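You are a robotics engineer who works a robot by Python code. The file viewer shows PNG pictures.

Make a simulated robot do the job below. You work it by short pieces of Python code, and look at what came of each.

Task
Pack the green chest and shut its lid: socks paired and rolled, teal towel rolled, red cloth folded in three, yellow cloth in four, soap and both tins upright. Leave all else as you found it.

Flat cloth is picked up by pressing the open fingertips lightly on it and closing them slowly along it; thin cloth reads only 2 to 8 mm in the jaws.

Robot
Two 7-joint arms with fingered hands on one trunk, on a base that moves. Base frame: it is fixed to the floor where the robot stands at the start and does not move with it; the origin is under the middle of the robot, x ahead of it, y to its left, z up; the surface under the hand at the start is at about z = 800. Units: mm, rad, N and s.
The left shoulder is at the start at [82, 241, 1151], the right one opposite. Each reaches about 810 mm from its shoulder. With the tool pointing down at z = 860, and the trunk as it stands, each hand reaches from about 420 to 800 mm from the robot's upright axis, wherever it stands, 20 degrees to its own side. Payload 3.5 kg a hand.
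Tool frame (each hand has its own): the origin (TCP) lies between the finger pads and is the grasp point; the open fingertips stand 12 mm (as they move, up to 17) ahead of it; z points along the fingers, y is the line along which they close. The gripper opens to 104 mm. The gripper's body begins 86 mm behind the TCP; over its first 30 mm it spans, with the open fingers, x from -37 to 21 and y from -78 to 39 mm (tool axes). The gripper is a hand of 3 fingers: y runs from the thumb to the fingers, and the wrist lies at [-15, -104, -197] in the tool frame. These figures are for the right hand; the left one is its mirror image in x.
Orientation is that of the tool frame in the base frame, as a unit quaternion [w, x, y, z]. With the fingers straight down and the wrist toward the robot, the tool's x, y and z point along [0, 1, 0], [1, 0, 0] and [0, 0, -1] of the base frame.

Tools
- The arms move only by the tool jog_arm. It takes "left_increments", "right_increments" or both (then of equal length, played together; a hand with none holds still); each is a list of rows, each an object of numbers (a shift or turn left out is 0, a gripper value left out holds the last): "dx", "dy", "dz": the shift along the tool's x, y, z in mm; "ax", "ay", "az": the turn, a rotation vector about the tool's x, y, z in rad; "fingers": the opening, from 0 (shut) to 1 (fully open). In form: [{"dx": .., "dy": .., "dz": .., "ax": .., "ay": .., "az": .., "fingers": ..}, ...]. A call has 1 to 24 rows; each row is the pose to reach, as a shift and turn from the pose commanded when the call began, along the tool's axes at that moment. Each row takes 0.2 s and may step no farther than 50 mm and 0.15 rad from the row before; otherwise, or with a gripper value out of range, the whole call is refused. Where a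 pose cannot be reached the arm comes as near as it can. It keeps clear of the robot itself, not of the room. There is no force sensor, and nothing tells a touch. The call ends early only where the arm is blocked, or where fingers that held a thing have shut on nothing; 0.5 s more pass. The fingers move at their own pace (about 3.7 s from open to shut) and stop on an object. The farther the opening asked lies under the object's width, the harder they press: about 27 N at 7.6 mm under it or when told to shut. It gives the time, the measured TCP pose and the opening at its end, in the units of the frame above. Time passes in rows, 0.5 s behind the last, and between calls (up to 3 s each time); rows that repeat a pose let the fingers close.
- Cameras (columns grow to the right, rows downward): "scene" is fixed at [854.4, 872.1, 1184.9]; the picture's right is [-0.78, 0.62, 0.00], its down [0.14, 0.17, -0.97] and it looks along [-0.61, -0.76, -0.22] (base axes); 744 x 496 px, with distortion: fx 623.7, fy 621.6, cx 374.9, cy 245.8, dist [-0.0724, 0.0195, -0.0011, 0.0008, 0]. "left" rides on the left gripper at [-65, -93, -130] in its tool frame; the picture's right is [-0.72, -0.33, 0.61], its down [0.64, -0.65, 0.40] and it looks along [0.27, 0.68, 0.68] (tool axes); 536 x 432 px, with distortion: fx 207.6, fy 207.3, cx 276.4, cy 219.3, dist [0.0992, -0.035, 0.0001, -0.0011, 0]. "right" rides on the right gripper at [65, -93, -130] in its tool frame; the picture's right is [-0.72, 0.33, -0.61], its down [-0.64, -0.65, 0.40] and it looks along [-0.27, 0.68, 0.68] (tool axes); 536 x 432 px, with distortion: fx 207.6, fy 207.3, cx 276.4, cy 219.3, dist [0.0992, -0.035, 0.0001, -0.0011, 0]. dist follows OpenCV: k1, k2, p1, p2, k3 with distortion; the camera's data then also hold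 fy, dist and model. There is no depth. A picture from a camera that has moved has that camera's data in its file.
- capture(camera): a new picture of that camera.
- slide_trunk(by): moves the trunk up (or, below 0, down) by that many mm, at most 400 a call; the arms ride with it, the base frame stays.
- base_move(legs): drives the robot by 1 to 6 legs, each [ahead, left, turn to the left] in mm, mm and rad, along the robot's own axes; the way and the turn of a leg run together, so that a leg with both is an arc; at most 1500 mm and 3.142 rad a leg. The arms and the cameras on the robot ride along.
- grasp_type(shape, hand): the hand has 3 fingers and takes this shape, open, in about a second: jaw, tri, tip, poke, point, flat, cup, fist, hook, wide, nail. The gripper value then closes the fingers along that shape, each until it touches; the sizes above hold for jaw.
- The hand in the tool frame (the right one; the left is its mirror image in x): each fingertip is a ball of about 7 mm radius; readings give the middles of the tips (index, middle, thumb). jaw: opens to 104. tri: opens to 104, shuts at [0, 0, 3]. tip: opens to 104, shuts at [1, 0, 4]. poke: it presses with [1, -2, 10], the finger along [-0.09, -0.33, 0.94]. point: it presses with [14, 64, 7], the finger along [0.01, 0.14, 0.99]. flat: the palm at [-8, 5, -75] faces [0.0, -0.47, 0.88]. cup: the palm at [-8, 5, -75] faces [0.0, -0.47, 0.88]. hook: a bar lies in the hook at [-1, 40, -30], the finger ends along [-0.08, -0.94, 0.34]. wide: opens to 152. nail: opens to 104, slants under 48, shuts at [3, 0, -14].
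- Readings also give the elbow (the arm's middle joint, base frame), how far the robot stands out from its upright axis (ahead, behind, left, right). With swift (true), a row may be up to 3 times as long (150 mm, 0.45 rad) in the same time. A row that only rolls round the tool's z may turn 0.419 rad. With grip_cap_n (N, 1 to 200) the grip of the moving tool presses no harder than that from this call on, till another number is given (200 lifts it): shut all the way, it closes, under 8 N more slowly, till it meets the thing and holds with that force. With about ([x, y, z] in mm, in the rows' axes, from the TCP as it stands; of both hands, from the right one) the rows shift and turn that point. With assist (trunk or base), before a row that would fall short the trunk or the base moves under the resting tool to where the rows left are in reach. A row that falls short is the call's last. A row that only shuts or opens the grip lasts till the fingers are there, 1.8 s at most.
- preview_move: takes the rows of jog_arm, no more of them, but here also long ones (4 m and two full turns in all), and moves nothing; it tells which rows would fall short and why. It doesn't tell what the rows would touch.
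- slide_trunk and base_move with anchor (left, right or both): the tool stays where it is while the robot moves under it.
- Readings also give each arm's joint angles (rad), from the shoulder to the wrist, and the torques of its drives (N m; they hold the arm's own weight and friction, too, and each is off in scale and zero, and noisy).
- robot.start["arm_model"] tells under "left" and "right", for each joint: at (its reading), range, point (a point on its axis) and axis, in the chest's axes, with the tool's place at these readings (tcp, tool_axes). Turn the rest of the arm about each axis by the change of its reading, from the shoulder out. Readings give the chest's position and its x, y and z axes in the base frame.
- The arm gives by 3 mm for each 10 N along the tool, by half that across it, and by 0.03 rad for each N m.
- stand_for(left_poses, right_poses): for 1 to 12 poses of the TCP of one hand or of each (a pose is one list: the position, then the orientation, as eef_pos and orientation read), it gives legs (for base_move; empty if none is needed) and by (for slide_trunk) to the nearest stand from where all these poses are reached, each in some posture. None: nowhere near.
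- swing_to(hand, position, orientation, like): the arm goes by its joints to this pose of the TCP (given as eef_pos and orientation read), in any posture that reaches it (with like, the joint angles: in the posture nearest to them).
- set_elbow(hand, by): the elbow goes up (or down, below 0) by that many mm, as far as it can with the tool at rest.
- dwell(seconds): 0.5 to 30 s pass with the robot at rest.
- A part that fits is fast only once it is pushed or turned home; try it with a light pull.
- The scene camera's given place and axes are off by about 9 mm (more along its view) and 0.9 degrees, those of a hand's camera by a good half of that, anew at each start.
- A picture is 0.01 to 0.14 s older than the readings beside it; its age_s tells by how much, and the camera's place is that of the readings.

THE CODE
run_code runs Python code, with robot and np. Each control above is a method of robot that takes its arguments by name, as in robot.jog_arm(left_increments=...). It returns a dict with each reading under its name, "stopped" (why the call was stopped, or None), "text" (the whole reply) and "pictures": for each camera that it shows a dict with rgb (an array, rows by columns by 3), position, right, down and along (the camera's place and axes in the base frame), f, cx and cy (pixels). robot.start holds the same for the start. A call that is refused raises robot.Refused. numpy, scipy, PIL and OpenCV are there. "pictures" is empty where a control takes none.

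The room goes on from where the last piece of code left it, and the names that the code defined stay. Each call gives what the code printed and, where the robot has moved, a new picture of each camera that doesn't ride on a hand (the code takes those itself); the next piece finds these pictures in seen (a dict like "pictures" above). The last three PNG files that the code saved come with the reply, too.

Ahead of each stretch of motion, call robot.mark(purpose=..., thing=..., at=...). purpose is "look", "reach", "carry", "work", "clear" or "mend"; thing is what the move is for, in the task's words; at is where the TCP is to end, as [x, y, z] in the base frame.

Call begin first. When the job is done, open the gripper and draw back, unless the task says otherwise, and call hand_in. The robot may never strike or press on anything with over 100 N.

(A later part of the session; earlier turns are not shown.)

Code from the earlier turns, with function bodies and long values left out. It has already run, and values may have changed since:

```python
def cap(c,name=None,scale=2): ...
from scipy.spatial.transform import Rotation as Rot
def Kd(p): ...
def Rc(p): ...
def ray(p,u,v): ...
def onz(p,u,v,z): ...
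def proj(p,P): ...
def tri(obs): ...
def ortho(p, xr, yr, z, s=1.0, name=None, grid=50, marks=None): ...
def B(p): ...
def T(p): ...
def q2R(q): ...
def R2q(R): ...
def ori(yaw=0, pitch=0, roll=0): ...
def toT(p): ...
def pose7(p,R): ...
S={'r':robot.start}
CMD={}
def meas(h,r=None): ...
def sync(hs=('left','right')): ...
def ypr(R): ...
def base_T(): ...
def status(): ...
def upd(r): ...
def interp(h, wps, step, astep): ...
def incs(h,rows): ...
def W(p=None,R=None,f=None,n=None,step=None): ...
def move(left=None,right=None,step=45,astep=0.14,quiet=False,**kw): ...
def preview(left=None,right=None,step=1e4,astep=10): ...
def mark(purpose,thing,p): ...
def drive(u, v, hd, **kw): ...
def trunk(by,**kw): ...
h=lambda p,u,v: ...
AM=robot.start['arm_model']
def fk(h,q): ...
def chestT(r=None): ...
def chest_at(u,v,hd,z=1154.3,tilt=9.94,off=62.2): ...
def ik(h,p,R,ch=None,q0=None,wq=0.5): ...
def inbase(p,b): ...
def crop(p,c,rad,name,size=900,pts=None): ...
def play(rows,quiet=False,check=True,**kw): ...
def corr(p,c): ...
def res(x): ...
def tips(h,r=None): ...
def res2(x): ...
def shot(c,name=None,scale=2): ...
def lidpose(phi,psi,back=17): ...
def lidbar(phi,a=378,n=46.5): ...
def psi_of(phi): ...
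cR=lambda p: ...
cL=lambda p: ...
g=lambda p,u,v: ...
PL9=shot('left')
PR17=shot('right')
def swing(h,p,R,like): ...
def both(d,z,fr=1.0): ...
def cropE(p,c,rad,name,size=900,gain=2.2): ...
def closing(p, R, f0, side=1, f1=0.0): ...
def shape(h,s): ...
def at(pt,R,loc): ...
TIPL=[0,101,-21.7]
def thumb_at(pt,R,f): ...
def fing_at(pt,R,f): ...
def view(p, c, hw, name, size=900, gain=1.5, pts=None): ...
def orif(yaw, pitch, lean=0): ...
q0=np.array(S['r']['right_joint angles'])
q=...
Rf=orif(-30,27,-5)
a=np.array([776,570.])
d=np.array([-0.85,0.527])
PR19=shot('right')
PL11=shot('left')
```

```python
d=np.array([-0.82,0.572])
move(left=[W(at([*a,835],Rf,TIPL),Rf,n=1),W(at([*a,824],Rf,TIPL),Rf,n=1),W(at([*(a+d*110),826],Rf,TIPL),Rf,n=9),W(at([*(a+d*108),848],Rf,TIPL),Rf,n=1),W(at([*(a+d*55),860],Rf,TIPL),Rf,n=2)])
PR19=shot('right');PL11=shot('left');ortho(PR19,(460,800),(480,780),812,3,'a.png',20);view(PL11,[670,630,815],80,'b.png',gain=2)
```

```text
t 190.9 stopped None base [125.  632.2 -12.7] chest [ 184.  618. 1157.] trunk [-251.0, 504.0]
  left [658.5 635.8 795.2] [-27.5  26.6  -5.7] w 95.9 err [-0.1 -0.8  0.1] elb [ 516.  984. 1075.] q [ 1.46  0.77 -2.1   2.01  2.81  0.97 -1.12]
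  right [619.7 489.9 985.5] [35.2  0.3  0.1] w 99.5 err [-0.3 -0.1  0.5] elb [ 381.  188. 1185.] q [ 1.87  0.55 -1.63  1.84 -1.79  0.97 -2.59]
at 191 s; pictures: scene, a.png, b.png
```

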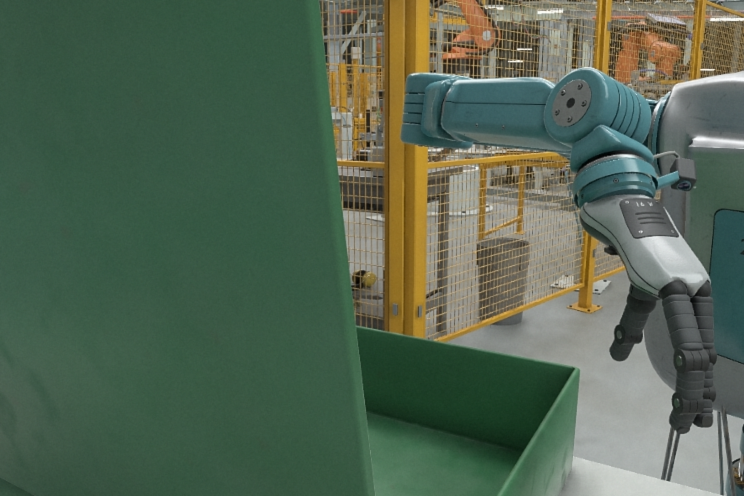

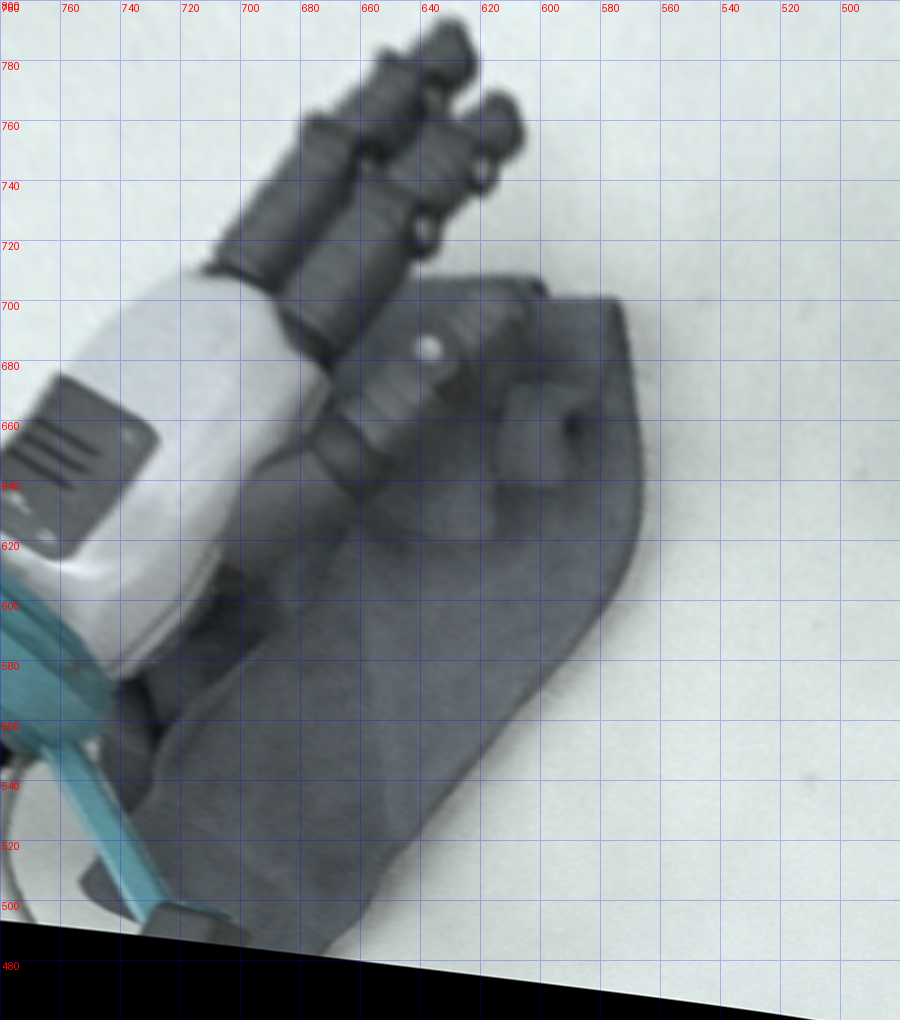

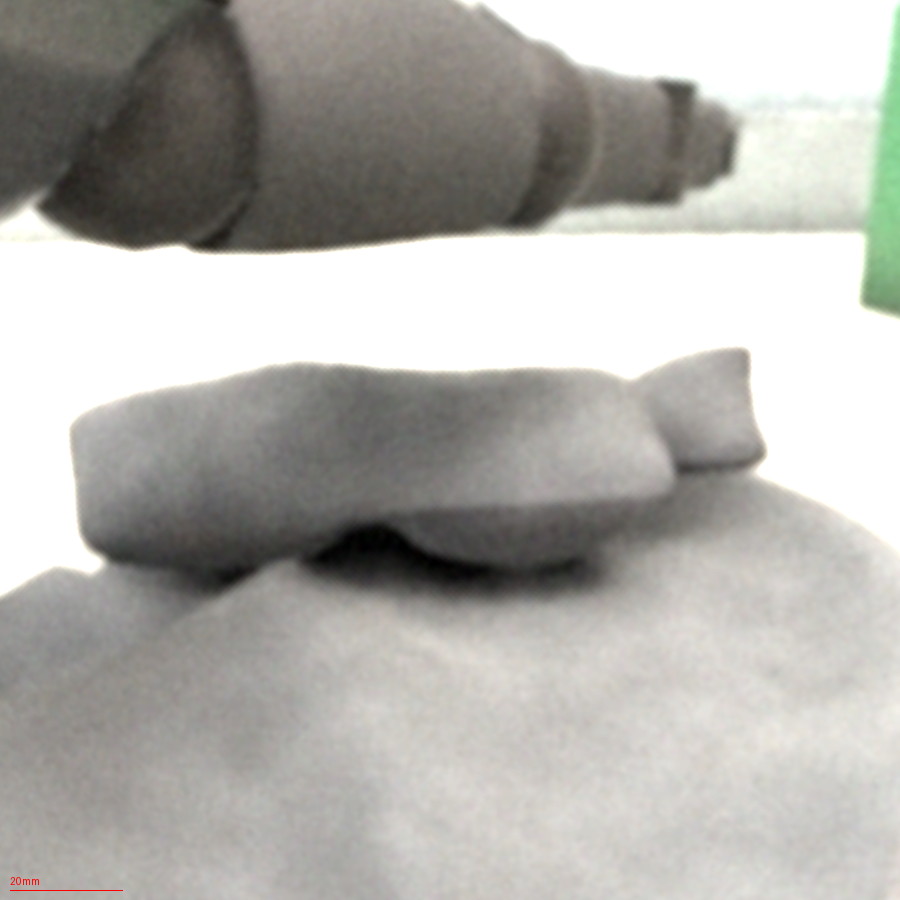

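```python
def spinR(h,al,tilt=0,yaw=0):
    # tool z along the roll axis toward the middle; al: direction of the wrist offset (-y), 0 = +u, 90 = up
    s=-1 if h=='left' else 1
    z=np.array([0,s,0.]);a=np.radians(al);y=-np.array([np.cos(a),0,np.sin(a)]);x=np.cross(y,z)
    M=np.array([x,y,z]).T
    return Rot.from_euler('z',yaw,degrees=True).as_matrix()@Rot.from_euler('x',-s*tilt,degrees=True).as_matrix()@M
def allik(h,p,R,ch,n=14,seed=0):
    rg=np.array(AM[h]['range']);rs=np.random.RandomState(seed);out=[]
    for i in range(n):
        q0=np.array([1.5,0.8,-1.5,1.5,0,0,0])+rs.uniform(-1,1,7)*[.5,.5,.5,.4,2.8,1.5,2.9]
        q,e,pts=ik(h,p,R,ch,q0,wq=0.2)
        if e<1: out.append(q)
    return out
ch=chest_at(100,650,0,z=1156,tilt=9.7,off=60.5)
import itertools
for P in([560,670,1080],[620,670,1080],[660,670,1100],[560,780,1080]):
  for sg in(1,-1):
    best=None
    for a0 in(0,90,180,270):
      for q0 in allik('left',P,spinR('left',a0),ch,5):
        q=q0;a=a0
        while abs(a-a0)<800:
            qn,e,pts=ik('left',P,spinR('left',a+sg*12),ch,q,wq=1)
            if e>3 or np.abs(qn-q).max()>0.6:break
            q=qn;a+=sg*12
        if best is None or abs(a-a0)>best[0]:best=(abs(a-a0),a0,q0.round(2),q.round(2))
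    print(P,sg,best)
```

```text
[560, 670, 1080] 1 (588, 90, array([ 1.68,  0.86, -1.38,  1.98,  2.06, -0.9 ,  2.55]), array([ 1.49,  0.61, -1.61,  1.37, -2.84, -1.41, -2.83]))
[560, 670, 1080] -1 (612, 270, array([ 1.62,  0.69, -2.  ,  1.66, -2.17, -1.25, -2.65]), array([ 1.61,  0.63, -1.46,  1.43,  2.84, -1.41,  2.94]))
[620, 670, 1080] 1 (600, 90, array([ 1.61,  0.73, -1.29,  1.7 ,  2.07, -1.04,  2.41]), array([ 1.59,  0.37, -1.71,  0.88, -2.84, -1.71, -2.92]))
[620, 670, 1080] -1 (612, 270, array([ 1.51,  0.59, -1.8 ,  1.35, -2.31, -1.26, -2.41]), array([ 1.64,  0.44, -1.46,  1.01,  2.84, -1.63,  2.89]))
[660, 670, 1100] 1 (240, 90, array([ 1.83,  0.65, -1.53,  1.48, -0.82,  1.02, -0.92]), array([ 1.59,  0.09, -1.64,  0.27, -2.84, -1.99, -2.76]))
[660, 670, 1100] -1 (264, 270, array([ 1.56,  0.49, -1.82,  1.14, -2.28, -1.32, -2.29]), array([ 1.73,  0.12, -1.8 ,  0.34,  0.1 ,  1.99, -0.2 ]))
[560, 780, 1080] 1 (600, 90, array([ 1.74,  1.15, -1.46,  1.94,  2.32, -1.04,  2.2 ]), array([ 1.65,  0.78, -1.81,  1.29, -2.84, -1.72, -2.98]))
[560, 780, 1080] -1 (612, 270, array([ 1.51,  0.96, -1.84,  1.62, -2.4 , -1.35, -2.38]), array([ 1.58,  0.84, -1.4 ,  1.39,  2.84, -1.66,  2.9 ]))
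at 191 s; pictures: none, as the robot has not moved
```

```python
mark('mend','socks',[520,750,830])
move(left=[W([640,680,900],ori(-28,15),n=3),W([620,800,1010],ori(-20,0))],right=[W([600,470,1020],ori(5,0),n=6)],quiet=True)
shape('left','jaw')
drive(110,1015,-37)
PL11=shot('left');PR19=shot('right');ortho(PL11,(400,760),(520,860),806,3,'a.png',20);ortho(PR19,(400,760),(520,860),806,3,'b.png',20);
```

```text
PREVIEW (N=7,k=1): left hand would fall short: row 1, 2, 3, 4, 5, 6, 7 (row 1: joint 5 at its end (1 is at the shoulder); short by 24.0 mm and 0.052 rad; another posture of the arm reaches the last pose; with assist the robot looks for a place from which the rows are in reach)
left fingertips at the last pose, as now bent (base frame): [[409.0, 951.0, 1034.0], [419.0, 974.0, 1029.0], [368.0, 923.0, 1057.0]]
right fingertips at the last pose, as now bent (base frame): [[455.0, 675.0, 1017.0], [464.0, 660.0, 1016.0], [352.0, 620.0, 1019.0]]
Traceback (most recent call last):
  File "code80", line 3, in <module>
    move(left=[W([640,680,900],ori(-28,15),n=3),W([620,800,1010],ori(-20,0))],right=[W([600,470,1020],ori(5,0),n=6)],quiet=True)
    ~~~~^^^^^^^^^^^^^^^^^^^^^^^^^^^^^^^^^^^^^^^^^^^^^^^^^^^^^^^^^^^^^^^^^^^^^^^^^^^^^^^^^^^^^^^^^^^^^^^^^^^^^^^^^^^^^^^^^^^^^^^^
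  File "code4", line 69, in move
    return play(rows,quiet,**kw)
  File "code17", line 12, in play
    print('PREVIEW (N=%d,k=%d):'%(N,k),t);raise RuntimeError('would fall short')
                                          ^^^^^^^^^^^^^^^^^^^^^^^^^^^^^^^^^^^^^^
RuntimeError: would fall short
at 191 s; pictures: scene
```

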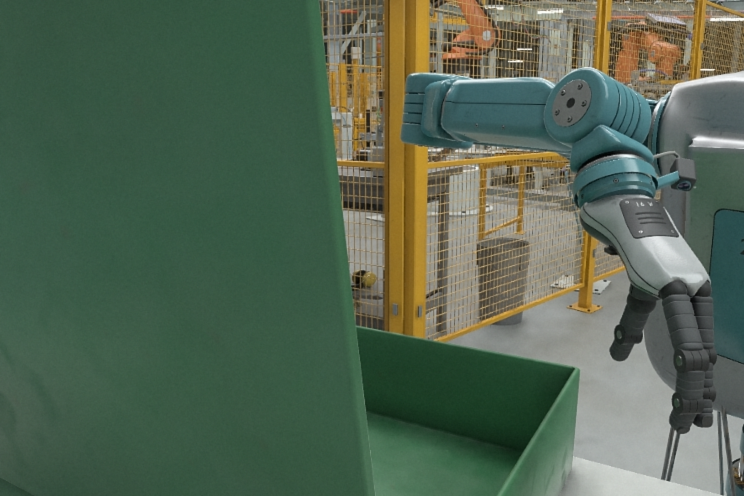

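```python
drive(110,1015,-37)
PR19=shot('right');ortho(PR19,(400,760),(520,860),806,3,'b.png',20)
ch=chestT();YS=-37
Rz=Rot.from_euler('z',YS,degrees=True).as_matrix()
C0=np.array([520,712,815.])
for hh,sgn in(('left',1),('right',-1)):
    P=C0+Rz@[0,sgn*25,0];R=spinR(hh,180,30,YS);res_=[]
    for q0 in allik(hh,P,R,ch,16):
        q=q0;P2=P+[0,0,270]+Rz@[10,0,0]
        for t in np.linspace(0,1,6): q,e,pts=ik(hh,P+(P2-P)*t,spinR(hh,180,30*(1-t),YS),ch,q,wq=1)
        a=180
        while a<1000:
            qn,e,pts=ik(hh,P2,spinR(hh,a+12,0,YS),ch,q,wq=1)
            if e>3 or np.abs(qn-q).max()>0.6:break
            q=qn;a+=12
        print(hh,q0.round(2),ik(hh,P,R,ch,q0)[2][3].round(),a-180,q.round(2))
```

```text
t 193.2 stopped None base [ 113.  1018.5  -36.5] chest [ 160.  982. 1157.] trunk [-251.0, 503.0]
  left [602.6 808.3 795.5] [-51.   26.9  -5.7] w 95.9 err [0. 0. 0.] elb [ 611. 1184. 1074.] q [ 1.46  0.77 -2.1   2.01  2.8   0.98 -1.12]
  right [508.6 690.1 985.8] [11.6  0.3  0. ] w 99.5 err [0. 0. 0.] elb [ 169.  508. 1185.] q [ 1.87  0.55 -1.63  1.84 -1.79  0.97 -2.59]
left [ 0.8   0.7  -1.18  1.76 -2.64  0.29 -1.54] [ 547. 1211.  958.] 156 [ 1.64  0.35 -1.76  0.83 -2.84 -1.76 -2.98]
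left [ 1.07  0.74 -1.55  1.76 -0.17 -0.25  2.48] [ 581. 1197. 1003.] 516 [ 1.64  0.35 -1.76  0.83 -2.84 -1.76 -2.98]
left [ 0.94  0.73 -1.37  1.76  0.18 -0.25  2.04] [ 566. 1205.  982.] 516 [ 1.64  0.35 -1.76  0.83 -2.84 -1.76 -2.98]
left [ 0.98  0.74 -1.43  1.76  0.08 -0.24  2.17] [ 571. 1203.  988.] 516 [ 1.64  0.35 -1.76  0.83 -2.84 -1.76 -2.98]
left [ 1.41  0.69 -2.01  1.76 -0.75 -0.38 -2.98] [ 608. 1162. 1059.] 156 [ 1.64  0.35 -1.76  0.83 -2.84 -1.76 -2.98]
left [ 0.55  0.57 -0.81  1.76  0.83 -0.45  1.04] [ 499. 1210.  913.] 516 [ 1.64  0.35 -1.76  0.83 -2.84 -1.76 -2.98]
left [ 0.84  0.71 -1.24  1.76 -2.72  0.27 -1.42] [ 553. 1209.  965.] 156 [ 1.64  0.35 -1.76  0.83 -2.84 -1.76 -2.98]
left [ 0.78  0.69 -1.16  1.76 -2.61  0.3  -1.58] [ 544. 1211.  956.] 156 [ 1.64  0.35 -1.76  0.83 -2.84 -1.76 -2.98]
left [ 0.89  0.72 -1.31  1.76 -2.84  0.26 -1.26] [ 560. 1207.  974.] 156 [ 1.64  0.35 -1.76  0.83 -2.84 -1.76 -2.98]
left [ 0.63  0.63 -0.94  1.76 -2.39  0.39 -1.93] [ 518. 1212.  929.] 156 [ 1.64  0.35 -1.76  0.83 -2.84 -1.76 -2.98]
left [ 0.49  0.52 -0.72  1.76  0.87 -0.51  0.93] [ 483. 1206.  901.] 192 [ 1.26  0.14 -0.38  0.95  2.04 -1.99 -2.93]
left [ 0.9   0.73 -1.33  1.76  0.27 -0.25  1.92] [ 561. 1207.  976.] 516 [ 1.64  0.35 -1.76  0.83 -2.84 -1.76 -2.98]
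left [ 0.62  0.62 -0.92  1.76 -2.37  0.4  -1.96] [ 514. 1212.  926.] 156 [ 1.64  0.35 -1.76  0.83 -2.84 -1.76 -2.98]
left [ 0.57  0.59 -0.85  1.76 -2.33  0.43 -2.05] [ 504. 1211.  918.] 156 [ 1.64  0.35 -1.76  0.83 -2.84 -1.76 -2.98]
left [ 1.21  0.73 -1.74  1.76  2.68  0.28 -0.27] [ 593. 1186. 1025.] 192 [ 1.27  0.15 -0.4   0.95  2.06 -1.98 -2.94]
left [ 0.72  0.67 -1.08  1.76  0.63 -0.32  1.42] [ 535. 1212.  946.] 516 [ 1.64  0.35 -1.76  0.83 -2.84 -1.76 -2.98]
right [ 0.77  0.7  -1.16  1.77 -2.66  0.29 -1.52] [ 48. 547. 957.] 144 [ 1.55  0.41 -1.64  0.92 -2.84 -1.67 -2.81]
right [ 1.06  0.75 -1.54  1.77 -0.18 -0.26  2.49] [  72.  517. 1003.] 504 [ 1.55  0.41 -1.64  0.92 -2.84 -1.67 -2.81]
right [ 0.92  0.74 -1.36  1.77  0.16 -0.26  2.05] [ 59. 530. 981.] 504 [ 1.55  0.41 -1.64  0.92 -2.84 -1.67 -2.81]
right [ 0.96  0.75 -1.41  1.77  0.06 -0.25  2.18] [ 63. 526. 988.] 504 [ 1.55  0.41 -1.64  0.92 -2.84 -1.67 -2.81]
right [ 1.4   0.7  -2.01  1.77 -0.74 -0.39 -2.98] [ 114.  501. 1060.] 144 [ 1.55  0.41 -1.64  0.92 -2.84 -1.67 -2.81]
right [ 0.54  0.58 -0.81  1.77  0.81 -0.45  1.07] [ 36. 591. 914.] 504 [ 1.55  0.41 -1.64  0.92 -2.84 -1.67 -2.81]
right [ 0.82  0.72 -1.22  1.77 -2.74  0.28 -1.41] [ 51. 542. 964.] 144 [ 1.55  0.41 -1.64  0.92 -2.84 -1.67 -2.81]
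right [ 0.76  0.7  -1.13  1.77 -2.63  0.3  -1.57] [ 47. 550. 954.] 144 [ 1.55  0.41 -1.64  0.92 -2.84 -1.67 -2.81]
right [ 0.86  0.73 -1.28  1.77 -2.84  0.27 -1.27] [ 54. 536. 971.] 144 [ 1.55  0.41 -1.64  0.92 -2.84 -1.67 -2.81]
right [ 0.61  0.63 -0.92  1.77 -2.4   0.39 -1.92] [ 38. 575. 928.] 144 [ 1.55  0.41 -1.64  0.92 -2.84 -1.67 -2.81]
right [ 0.49  0.53 -0.73  1.77  0.85 -0.5   0.98] [ 35. 605. 905.] 12 [ 0.66  0.56 -0.53  2.03  1.2  -0.4   1.07]
right [ 0.88  0.73 -1.3   1.77  0.25 -0.26  1.93] [ 56. 534. 975.] 504 [ 1.55  0.41 -1.64  0.92 -2.84 -1.67 -2.81]
right [ 0.59  0.62 -0.89  1.77 -2.39  0.4  -1.96] [ 38. 579. 925.] 144 [ 1.55  0.41 -1.64  0.92 -2.84 -1.67 -2.81]
right [ 0.56  0.6  -0.85  1.77 -2.36  0.42 -2.01] [ 36. 585. 920.] 144 [ 1.55  0.41 -1.64  0.92 -2.84 -1.67 -2.81]
right [ 1.2   0.75 -1.73  1.77  2.67  0.29 -0.27] [  86.  508. 1025.] 192 [ 1.25  0.15 -0.38  0.98  2.05 -1.98 -2.92]
right [ 0.7   0.68 -1.05  1.77  0.61 -0.33  1.43] [ 43. 558. 944.] 504 [ 1.55  0.41 -1.64  0.92 -2.84 -1.67 -2.81]
at 193 s; pictures: scene, b.png
```

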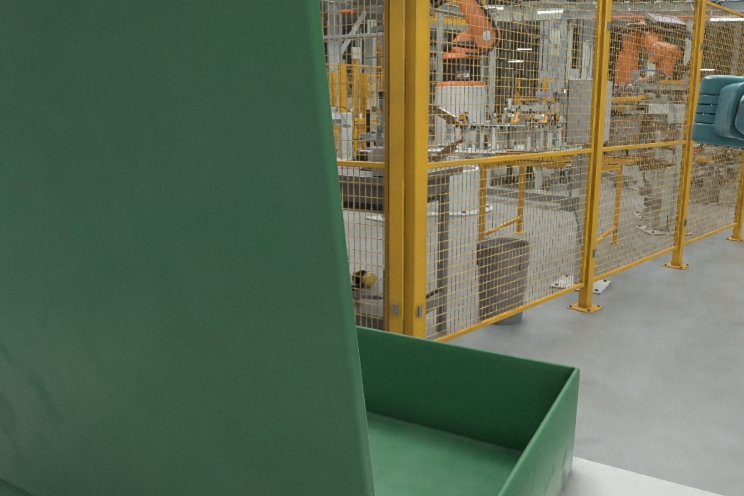

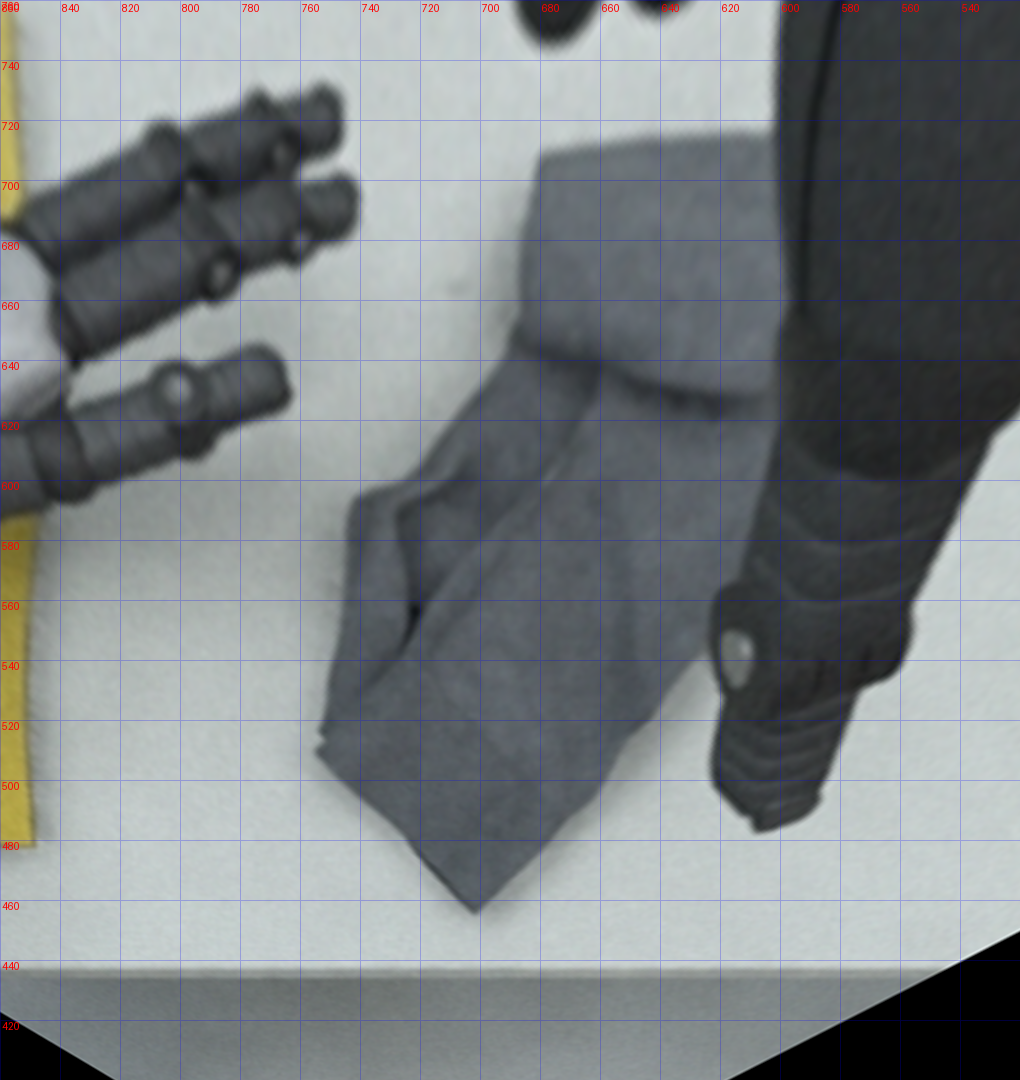

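```python
p,R=CMD['left']
for dp,RR in(([0,0,120],R),([0,0,120],orif(-51,40,-5)),([30,30,130],orif(-70,30,-5)),([0,40,130],orif(-51,35,-25))):
    preview(left=[W(p+dp,RR,n=4)])
```

```text
left hand would fall short: row 2, 3, 4 (row 2: joint 3, 5 at its end (1 is at the shoulder); short by 25.0 mm and 0.0 rad; another posture of the arm reaches the last pose; with assist the robot looks for a place from which the rows are in reach)
left fingertips at the last pose, as now bent (base frame): [[352.0, 917.0, 981.0], [374.0, 930.0, 979.0], [298.0, 920.0, 986.0]]
every row is in reach
left fingertips at the last pose, as now bent (base frame): [[340.0, 929.0, 996.0], [362.0, 944.0, 997.0], [287.0, 929.0, 991.0]]
every row is in reach
left fingertips at the last pose, as now bent (base frame): [[352.0, 944.0, 995.0], [377.0, 950.0, 994.0], [301.0, 961.0, 997.0]]
every row is in reach
left fingertips at the last pose, as now bent (base frame): [[346.0, 986.0, 998.0], [367.0, 998.0, 990.0], [293.0, 986.0, 1006.0]]
at 193 s; pictures: scene
```

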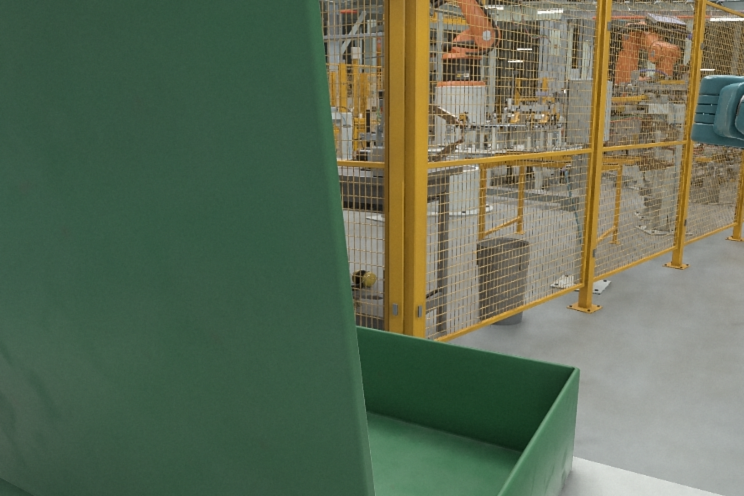

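```python
status()
import inspect, time
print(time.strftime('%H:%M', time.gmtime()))
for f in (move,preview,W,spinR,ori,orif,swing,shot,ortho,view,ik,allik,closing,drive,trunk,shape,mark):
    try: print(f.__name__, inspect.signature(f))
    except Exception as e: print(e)
pl=shot('left','l0'); pr=shot('right','r0')
```

```text
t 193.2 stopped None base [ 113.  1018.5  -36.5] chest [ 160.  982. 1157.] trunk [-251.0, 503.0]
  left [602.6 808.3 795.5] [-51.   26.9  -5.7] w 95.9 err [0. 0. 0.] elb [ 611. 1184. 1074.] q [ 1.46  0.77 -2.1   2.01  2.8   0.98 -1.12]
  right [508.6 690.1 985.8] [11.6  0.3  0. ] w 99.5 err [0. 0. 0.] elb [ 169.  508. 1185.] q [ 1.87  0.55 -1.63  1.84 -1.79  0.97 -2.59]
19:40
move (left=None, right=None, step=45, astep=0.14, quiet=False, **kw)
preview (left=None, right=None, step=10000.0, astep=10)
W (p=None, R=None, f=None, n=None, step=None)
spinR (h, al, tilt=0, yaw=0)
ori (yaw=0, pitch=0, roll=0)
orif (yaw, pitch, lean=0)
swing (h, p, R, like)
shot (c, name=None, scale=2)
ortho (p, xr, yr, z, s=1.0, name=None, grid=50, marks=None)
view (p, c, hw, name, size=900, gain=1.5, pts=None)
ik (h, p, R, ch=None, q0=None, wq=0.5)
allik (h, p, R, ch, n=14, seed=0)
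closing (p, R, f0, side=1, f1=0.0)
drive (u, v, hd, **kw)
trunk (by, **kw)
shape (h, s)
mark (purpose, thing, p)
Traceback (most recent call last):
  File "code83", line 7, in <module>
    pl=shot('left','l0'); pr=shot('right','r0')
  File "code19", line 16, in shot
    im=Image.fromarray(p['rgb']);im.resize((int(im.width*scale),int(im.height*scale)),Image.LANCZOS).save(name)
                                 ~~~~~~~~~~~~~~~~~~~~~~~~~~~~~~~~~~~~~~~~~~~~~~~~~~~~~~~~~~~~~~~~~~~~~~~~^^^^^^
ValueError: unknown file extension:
at 193 s; pictures: none, as the robot has not moved
```

```python
pl=shot('left','l0.png'); pr=shot('right','r0.png')
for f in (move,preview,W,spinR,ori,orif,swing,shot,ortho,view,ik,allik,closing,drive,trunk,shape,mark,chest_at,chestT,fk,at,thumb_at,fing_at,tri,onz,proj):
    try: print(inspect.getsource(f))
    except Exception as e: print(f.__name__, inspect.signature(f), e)
```

```text
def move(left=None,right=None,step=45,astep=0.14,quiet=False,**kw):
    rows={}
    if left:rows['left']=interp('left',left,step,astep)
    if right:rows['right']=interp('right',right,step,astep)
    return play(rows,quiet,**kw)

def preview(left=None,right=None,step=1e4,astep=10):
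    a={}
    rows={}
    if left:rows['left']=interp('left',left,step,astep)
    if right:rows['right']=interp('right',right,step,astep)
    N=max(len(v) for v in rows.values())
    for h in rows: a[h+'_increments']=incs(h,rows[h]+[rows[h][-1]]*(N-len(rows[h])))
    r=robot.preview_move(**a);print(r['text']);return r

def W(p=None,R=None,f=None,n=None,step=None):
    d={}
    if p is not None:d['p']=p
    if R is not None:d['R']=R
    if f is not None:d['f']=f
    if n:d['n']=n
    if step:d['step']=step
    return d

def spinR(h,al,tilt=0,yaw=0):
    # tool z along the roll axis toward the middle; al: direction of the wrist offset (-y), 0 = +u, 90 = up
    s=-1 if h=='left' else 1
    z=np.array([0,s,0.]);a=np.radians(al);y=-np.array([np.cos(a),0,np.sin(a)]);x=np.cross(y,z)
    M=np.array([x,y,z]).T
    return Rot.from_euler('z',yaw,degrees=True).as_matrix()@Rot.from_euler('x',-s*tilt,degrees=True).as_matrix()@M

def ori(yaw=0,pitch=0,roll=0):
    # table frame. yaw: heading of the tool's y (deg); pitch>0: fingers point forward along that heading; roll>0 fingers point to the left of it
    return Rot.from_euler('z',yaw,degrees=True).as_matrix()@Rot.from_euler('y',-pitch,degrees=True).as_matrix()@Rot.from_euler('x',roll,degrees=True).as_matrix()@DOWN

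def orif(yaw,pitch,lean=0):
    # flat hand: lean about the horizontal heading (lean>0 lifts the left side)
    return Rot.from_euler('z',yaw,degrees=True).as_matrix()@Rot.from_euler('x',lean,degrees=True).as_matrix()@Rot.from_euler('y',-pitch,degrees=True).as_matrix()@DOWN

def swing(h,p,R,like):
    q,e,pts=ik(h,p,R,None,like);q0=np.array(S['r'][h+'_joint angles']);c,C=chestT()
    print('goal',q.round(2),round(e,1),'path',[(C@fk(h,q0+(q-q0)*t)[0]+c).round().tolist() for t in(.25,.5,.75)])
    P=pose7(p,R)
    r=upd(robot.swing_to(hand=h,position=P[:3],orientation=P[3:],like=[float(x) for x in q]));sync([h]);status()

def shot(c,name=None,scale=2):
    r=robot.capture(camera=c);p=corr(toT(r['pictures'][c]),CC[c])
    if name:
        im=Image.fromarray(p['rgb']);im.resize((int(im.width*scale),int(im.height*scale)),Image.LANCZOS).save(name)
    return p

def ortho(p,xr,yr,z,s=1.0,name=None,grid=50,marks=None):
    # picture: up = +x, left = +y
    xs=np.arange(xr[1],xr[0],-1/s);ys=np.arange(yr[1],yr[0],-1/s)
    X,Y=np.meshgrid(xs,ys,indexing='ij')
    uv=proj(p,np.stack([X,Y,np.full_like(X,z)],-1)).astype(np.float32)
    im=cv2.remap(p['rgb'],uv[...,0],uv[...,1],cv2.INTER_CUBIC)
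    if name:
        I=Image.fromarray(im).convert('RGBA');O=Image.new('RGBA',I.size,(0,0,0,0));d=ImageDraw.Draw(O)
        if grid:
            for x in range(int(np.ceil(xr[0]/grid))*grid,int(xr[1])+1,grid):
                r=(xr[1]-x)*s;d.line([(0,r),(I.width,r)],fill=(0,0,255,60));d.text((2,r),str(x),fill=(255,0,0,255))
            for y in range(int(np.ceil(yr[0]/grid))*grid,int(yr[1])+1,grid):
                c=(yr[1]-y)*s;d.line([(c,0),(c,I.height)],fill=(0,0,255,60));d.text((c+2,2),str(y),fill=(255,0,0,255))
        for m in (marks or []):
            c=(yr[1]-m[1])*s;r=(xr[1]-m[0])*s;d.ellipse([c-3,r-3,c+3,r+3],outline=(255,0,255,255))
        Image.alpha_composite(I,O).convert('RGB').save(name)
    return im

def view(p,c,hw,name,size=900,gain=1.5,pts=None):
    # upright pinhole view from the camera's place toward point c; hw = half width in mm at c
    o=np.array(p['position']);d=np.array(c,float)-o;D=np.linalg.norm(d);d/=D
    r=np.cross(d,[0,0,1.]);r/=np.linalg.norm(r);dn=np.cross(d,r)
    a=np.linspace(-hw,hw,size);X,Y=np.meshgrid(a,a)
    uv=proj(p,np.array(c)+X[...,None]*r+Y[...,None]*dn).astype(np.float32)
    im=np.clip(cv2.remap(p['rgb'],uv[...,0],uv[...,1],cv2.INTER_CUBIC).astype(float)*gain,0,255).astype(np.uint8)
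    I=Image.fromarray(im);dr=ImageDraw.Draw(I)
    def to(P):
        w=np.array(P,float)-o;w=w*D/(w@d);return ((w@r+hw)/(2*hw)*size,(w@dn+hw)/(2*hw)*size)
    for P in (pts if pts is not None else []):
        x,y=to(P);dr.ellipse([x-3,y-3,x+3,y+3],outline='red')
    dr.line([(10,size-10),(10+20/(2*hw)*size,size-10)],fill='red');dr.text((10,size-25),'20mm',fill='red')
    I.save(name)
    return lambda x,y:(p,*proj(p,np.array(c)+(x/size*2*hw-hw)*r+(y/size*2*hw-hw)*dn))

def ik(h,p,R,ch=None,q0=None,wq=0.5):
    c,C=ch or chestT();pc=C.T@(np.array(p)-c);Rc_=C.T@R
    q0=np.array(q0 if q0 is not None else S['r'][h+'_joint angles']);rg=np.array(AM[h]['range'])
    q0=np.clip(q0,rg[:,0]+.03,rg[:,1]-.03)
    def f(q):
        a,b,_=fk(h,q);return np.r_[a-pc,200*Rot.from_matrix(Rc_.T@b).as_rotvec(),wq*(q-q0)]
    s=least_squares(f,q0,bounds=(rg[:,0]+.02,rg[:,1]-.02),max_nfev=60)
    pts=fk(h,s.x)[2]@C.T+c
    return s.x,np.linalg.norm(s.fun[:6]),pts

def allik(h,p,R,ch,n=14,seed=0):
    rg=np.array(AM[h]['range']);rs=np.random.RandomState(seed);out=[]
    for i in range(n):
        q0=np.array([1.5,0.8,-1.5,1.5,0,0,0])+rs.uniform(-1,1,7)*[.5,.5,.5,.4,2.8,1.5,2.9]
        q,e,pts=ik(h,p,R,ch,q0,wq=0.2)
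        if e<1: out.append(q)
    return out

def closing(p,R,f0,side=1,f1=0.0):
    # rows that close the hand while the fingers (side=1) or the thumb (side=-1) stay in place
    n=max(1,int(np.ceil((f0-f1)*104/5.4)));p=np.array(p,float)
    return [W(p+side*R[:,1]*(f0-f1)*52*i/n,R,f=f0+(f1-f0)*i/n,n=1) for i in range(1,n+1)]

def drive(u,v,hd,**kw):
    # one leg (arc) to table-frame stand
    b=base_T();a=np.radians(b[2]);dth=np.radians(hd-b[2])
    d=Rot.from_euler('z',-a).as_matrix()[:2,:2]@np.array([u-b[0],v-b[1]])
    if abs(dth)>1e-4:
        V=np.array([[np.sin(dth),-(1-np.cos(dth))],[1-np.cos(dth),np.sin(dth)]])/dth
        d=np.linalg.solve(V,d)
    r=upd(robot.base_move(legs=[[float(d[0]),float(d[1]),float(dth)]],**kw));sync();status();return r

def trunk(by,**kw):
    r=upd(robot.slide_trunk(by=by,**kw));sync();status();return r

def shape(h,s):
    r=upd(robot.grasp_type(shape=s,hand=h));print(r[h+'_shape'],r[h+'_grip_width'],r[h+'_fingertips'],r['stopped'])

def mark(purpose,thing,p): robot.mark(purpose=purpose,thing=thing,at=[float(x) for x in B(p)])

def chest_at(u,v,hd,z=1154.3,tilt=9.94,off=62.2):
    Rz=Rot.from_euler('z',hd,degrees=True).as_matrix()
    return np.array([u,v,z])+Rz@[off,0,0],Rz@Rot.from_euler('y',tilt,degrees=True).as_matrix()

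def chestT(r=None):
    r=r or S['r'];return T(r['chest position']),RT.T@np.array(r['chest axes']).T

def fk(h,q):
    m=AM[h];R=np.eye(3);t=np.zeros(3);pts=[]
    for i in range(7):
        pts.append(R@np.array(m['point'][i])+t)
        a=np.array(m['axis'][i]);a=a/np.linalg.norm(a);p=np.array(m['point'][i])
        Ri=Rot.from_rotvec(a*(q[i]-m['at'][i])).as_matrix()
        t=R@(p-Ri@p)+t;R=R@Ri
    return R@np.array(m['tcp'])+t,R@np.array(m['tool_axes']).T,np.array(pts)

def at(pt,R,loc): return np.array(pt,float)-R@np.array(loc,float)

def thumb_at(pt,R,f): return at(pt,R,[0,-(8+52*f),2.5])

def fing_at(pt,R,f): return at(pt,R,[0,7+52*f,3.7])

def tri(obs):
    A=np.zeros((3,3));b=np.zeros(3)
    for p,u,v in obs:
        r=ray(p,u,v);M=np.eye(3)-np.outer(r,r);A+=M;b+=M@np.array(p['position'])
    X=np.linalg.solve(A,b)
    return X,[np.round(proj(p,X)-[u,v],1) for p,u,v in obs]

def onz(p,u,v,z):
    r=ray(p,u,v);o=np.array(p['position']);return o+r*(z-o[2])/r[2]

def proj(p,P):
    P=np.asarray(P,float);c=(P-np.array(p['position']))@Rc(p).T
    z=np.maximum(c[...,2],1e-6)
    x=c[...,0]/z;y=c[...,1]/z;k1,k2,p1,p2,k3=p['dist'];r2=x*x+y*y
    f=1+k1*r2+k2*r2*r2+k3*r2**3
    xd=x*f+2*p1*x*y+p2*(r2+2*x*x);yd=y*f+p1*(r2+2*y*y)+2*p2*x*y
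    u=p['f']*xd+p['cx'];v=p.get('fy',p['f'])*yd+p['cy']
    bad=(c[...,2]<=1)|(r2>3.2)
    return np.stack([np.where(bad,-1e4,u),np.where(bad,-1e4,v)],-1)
at 193 s; pictures: l0.png, r0.png
```

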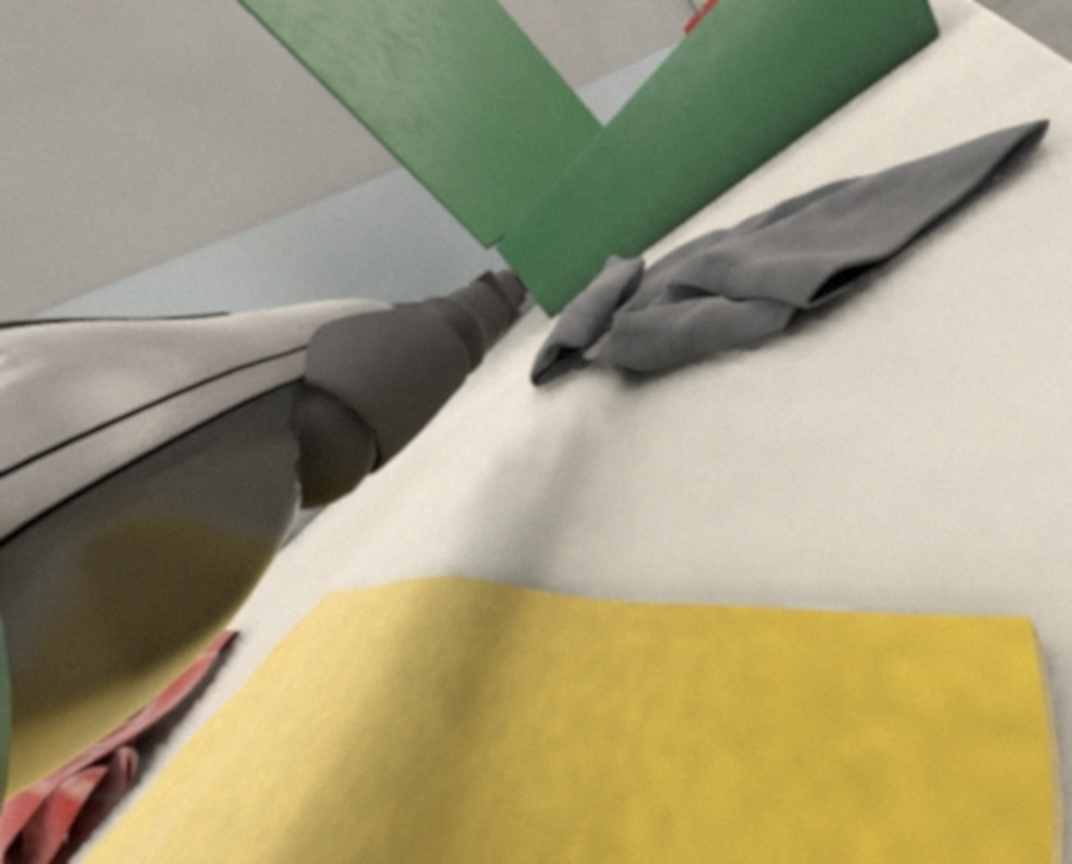

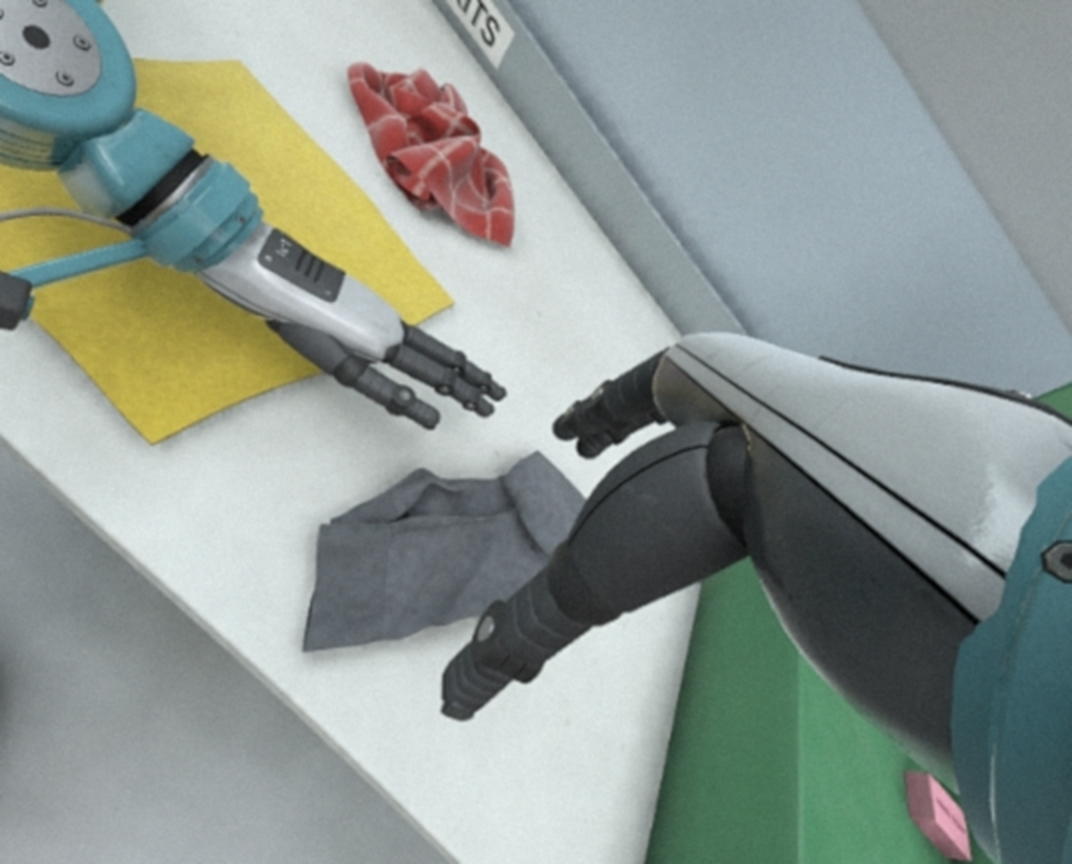

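```python
ortho(pr,(400,800),(500,900),808,2.5,'o1.png')
view(pl,(600,690,810),170,'v1.png')
print(AM['left']['range'],AM['right']['range'])
```

```text
[[-1.15192, 2.96706], [-0.40143, 2.56563], [-2.56563, 2.56563], [0.03491, 2.51327], [-2.86234, 2.86234], [-2.00713, 2.00713], [-3.00197, 3.00197]] [[-1.15192, 2.96706], [-0.40143, 2.56563], [-2.56563, 2.56563], [0.03491, 2.51327], [-2.86234, 2.86234], [-2.00713, 2.00713], [-3.00197, 3.00197]]
at 193 s; pictures: o1.png, v1.png
```

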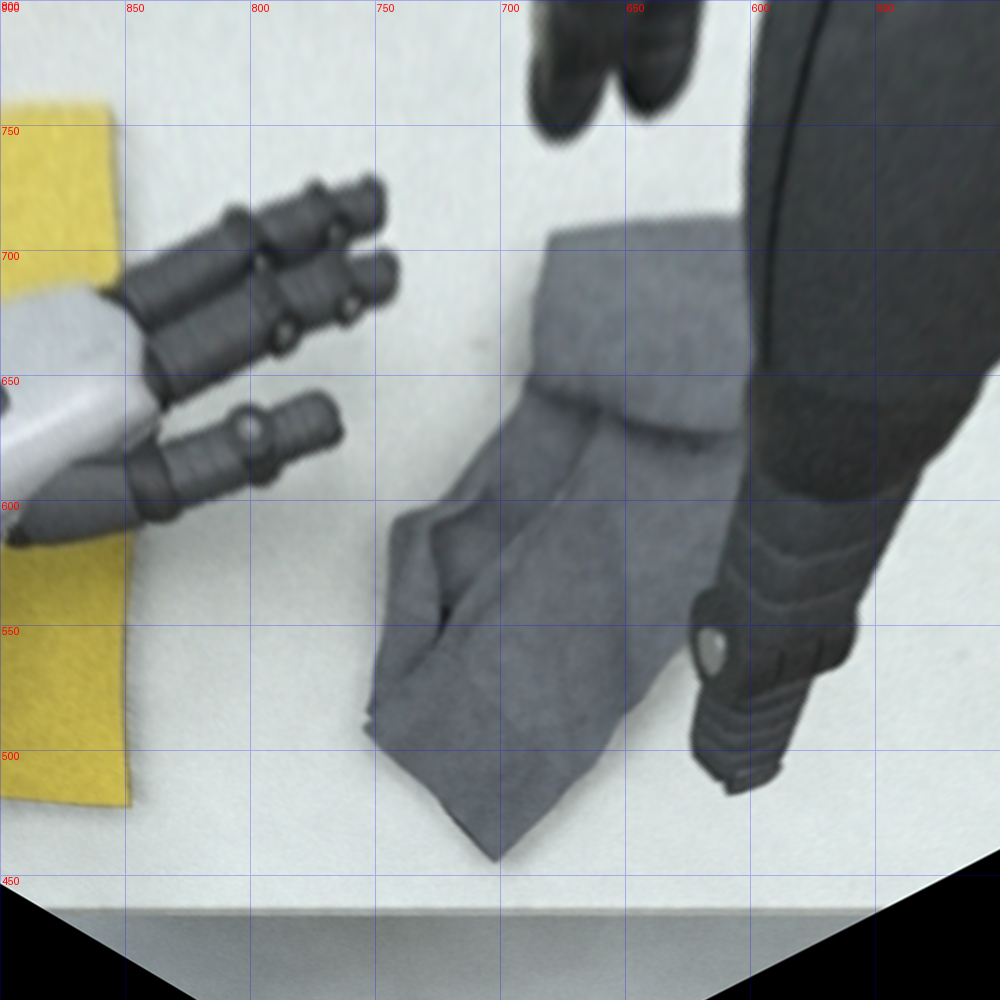

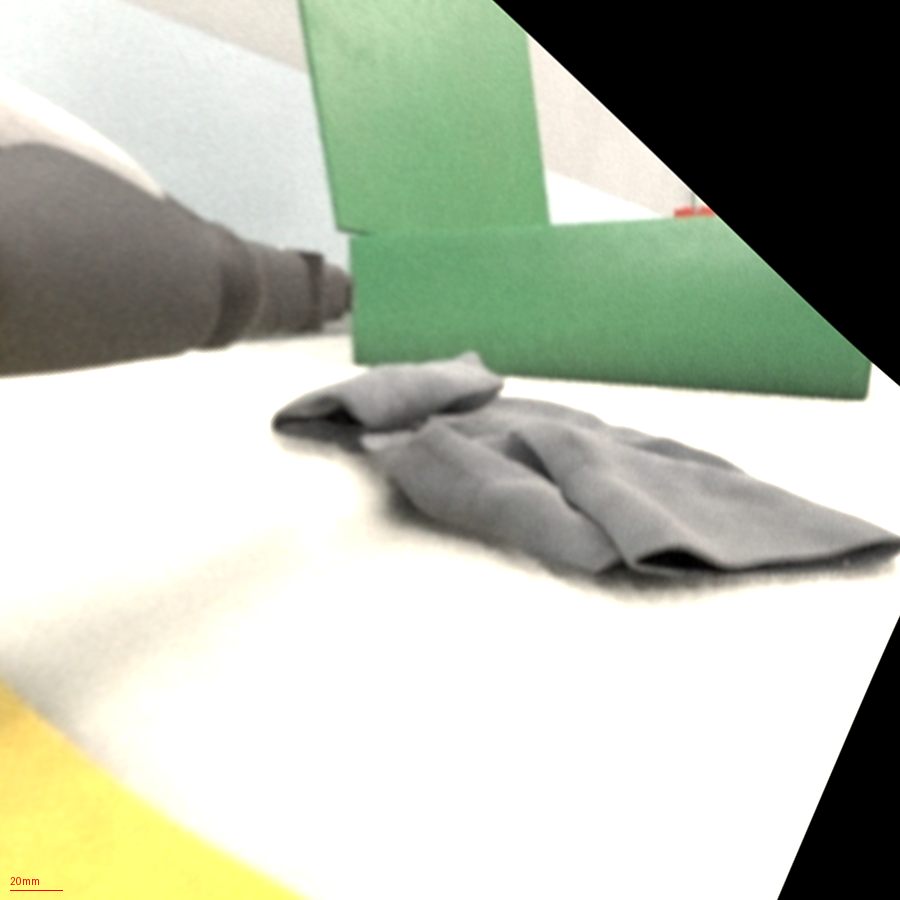

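```python
import os,glob
print(os.getcwd(), sorted([(round(os.path.getmtime(f))%100000,f) for f in glob.glob('*.png')]))
pics={k:v for k,v in globals().items() if isinstance(v,dict) and 'rgb' in v}
for k,v in pics.items(): print(k,np.round(v['position']),v['rgb'].shape)
```

```text
/workdir/runs/start0 [(24631, 'left.png'), (24632, 'right.png'), (24633, 'scene.png'), (27102, 'c.png'), (27281, 'a.png'), (27527, 'b.png'), (27644, 'l0.png'), (27645, 'r0.png'), (27654, 'o1.png'), (27654, 'v1.png')]
pl [474. 889. 866.] (432, 536, 3)
pr [ 403.  734. 1122.] (432, 536, 3)
ps [ 854.  872. 1185.] (496, 744, 3)
PL0 [ 360.  288. 1248.] (432, 536, 3)
PR0 [ 397.   -2. 1278.] (432, 536, 3)
PS0 [1099.  531. 1185.] (496, 744, 3)
PL1 [ 395.  373. 1248.] (432, 536, 3)
PR1 [ 529.  112. 1277.] (432, 536, 3)
PS1 [1099.  531. 1185.] (496, 744, 3)
PR2 [ 767.  -75. 1191.] (432, 536, 3)
PR3 [1010.   31. 1042.] (432, 536, 3)
PR4 [1012.   31.  952.] (432, 536, 3)
PR5 [ 618. -181. 1170.] (432, 536, 3)
PL2 [ 182.  492. 1248.] (432, 536, 3)
PL3 [ 181.  491. 1497.] (432, 536, 3)
PL4 [ 493.  213. 1498.] (432, 536, 3)
PL5 [ 448.  164. 1364.] (432, 536, 3)
PS2 [1098.  534. 1187.] (496, 744, 3)
PL6 [ 540.   72. 1312.] (432, 536, 3)
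PL7 [ 956.   95. 1423.] (432, 536, 3)
PS3 [1098.  534. 1187.] (496, 744, 3)
PL8 [ 666.  155. 1503.] (432, 536, 3)
PR6 [ 642.  -69. 1145.] (432, 536, 3)
PR7 [723.   4. 964.] (432, 536, 3)
PR8 [ 719.    1. 1110.] (432, 536, 3)
PR9 [ 802. -220. 1041.] (432, 536, 3)
PR10 [ 831. -199.  944.] (432, 536, 3)
PR11 [614.  -7. 949.] (432, 536, 3)
PR12 [ 616.  -18. 1094.] (432, 536, 3)
PR13 [ 449. -242. 1036.] (432, 536, 3)
PR14 [ 454. -244.  962.] (432, 536, 3)
PR15 [527. -24. 968.] (432, 536, 3)
PR16 [ 555.  -64. 1187.] (432, 536, 3)
PL9 [ 544.  838. 1182.] (432, 536, 3)
PR17 [ 536.  601. 1186.] (432, 536, 3)
PL10 [545. 679. 940.] (432, 536, 3)
PR18 [457. 589. 953.] (432, 536, 3)
PL11 [508. 658. 867.] (432, 536, 3)
PR19 [ 403.  734. 1122.] (432, 536, 3)
at 193 s; pictures: none, as the robot has not moved
```

```python
ortho(PL9,(420,1120),(400,1100),804,1.4,'a.png')
ortho(PR17,(420,1120),(400,1100),804,1.4,'b.png')
```

```text
at 193 s; pictures: a.png, b.png
```

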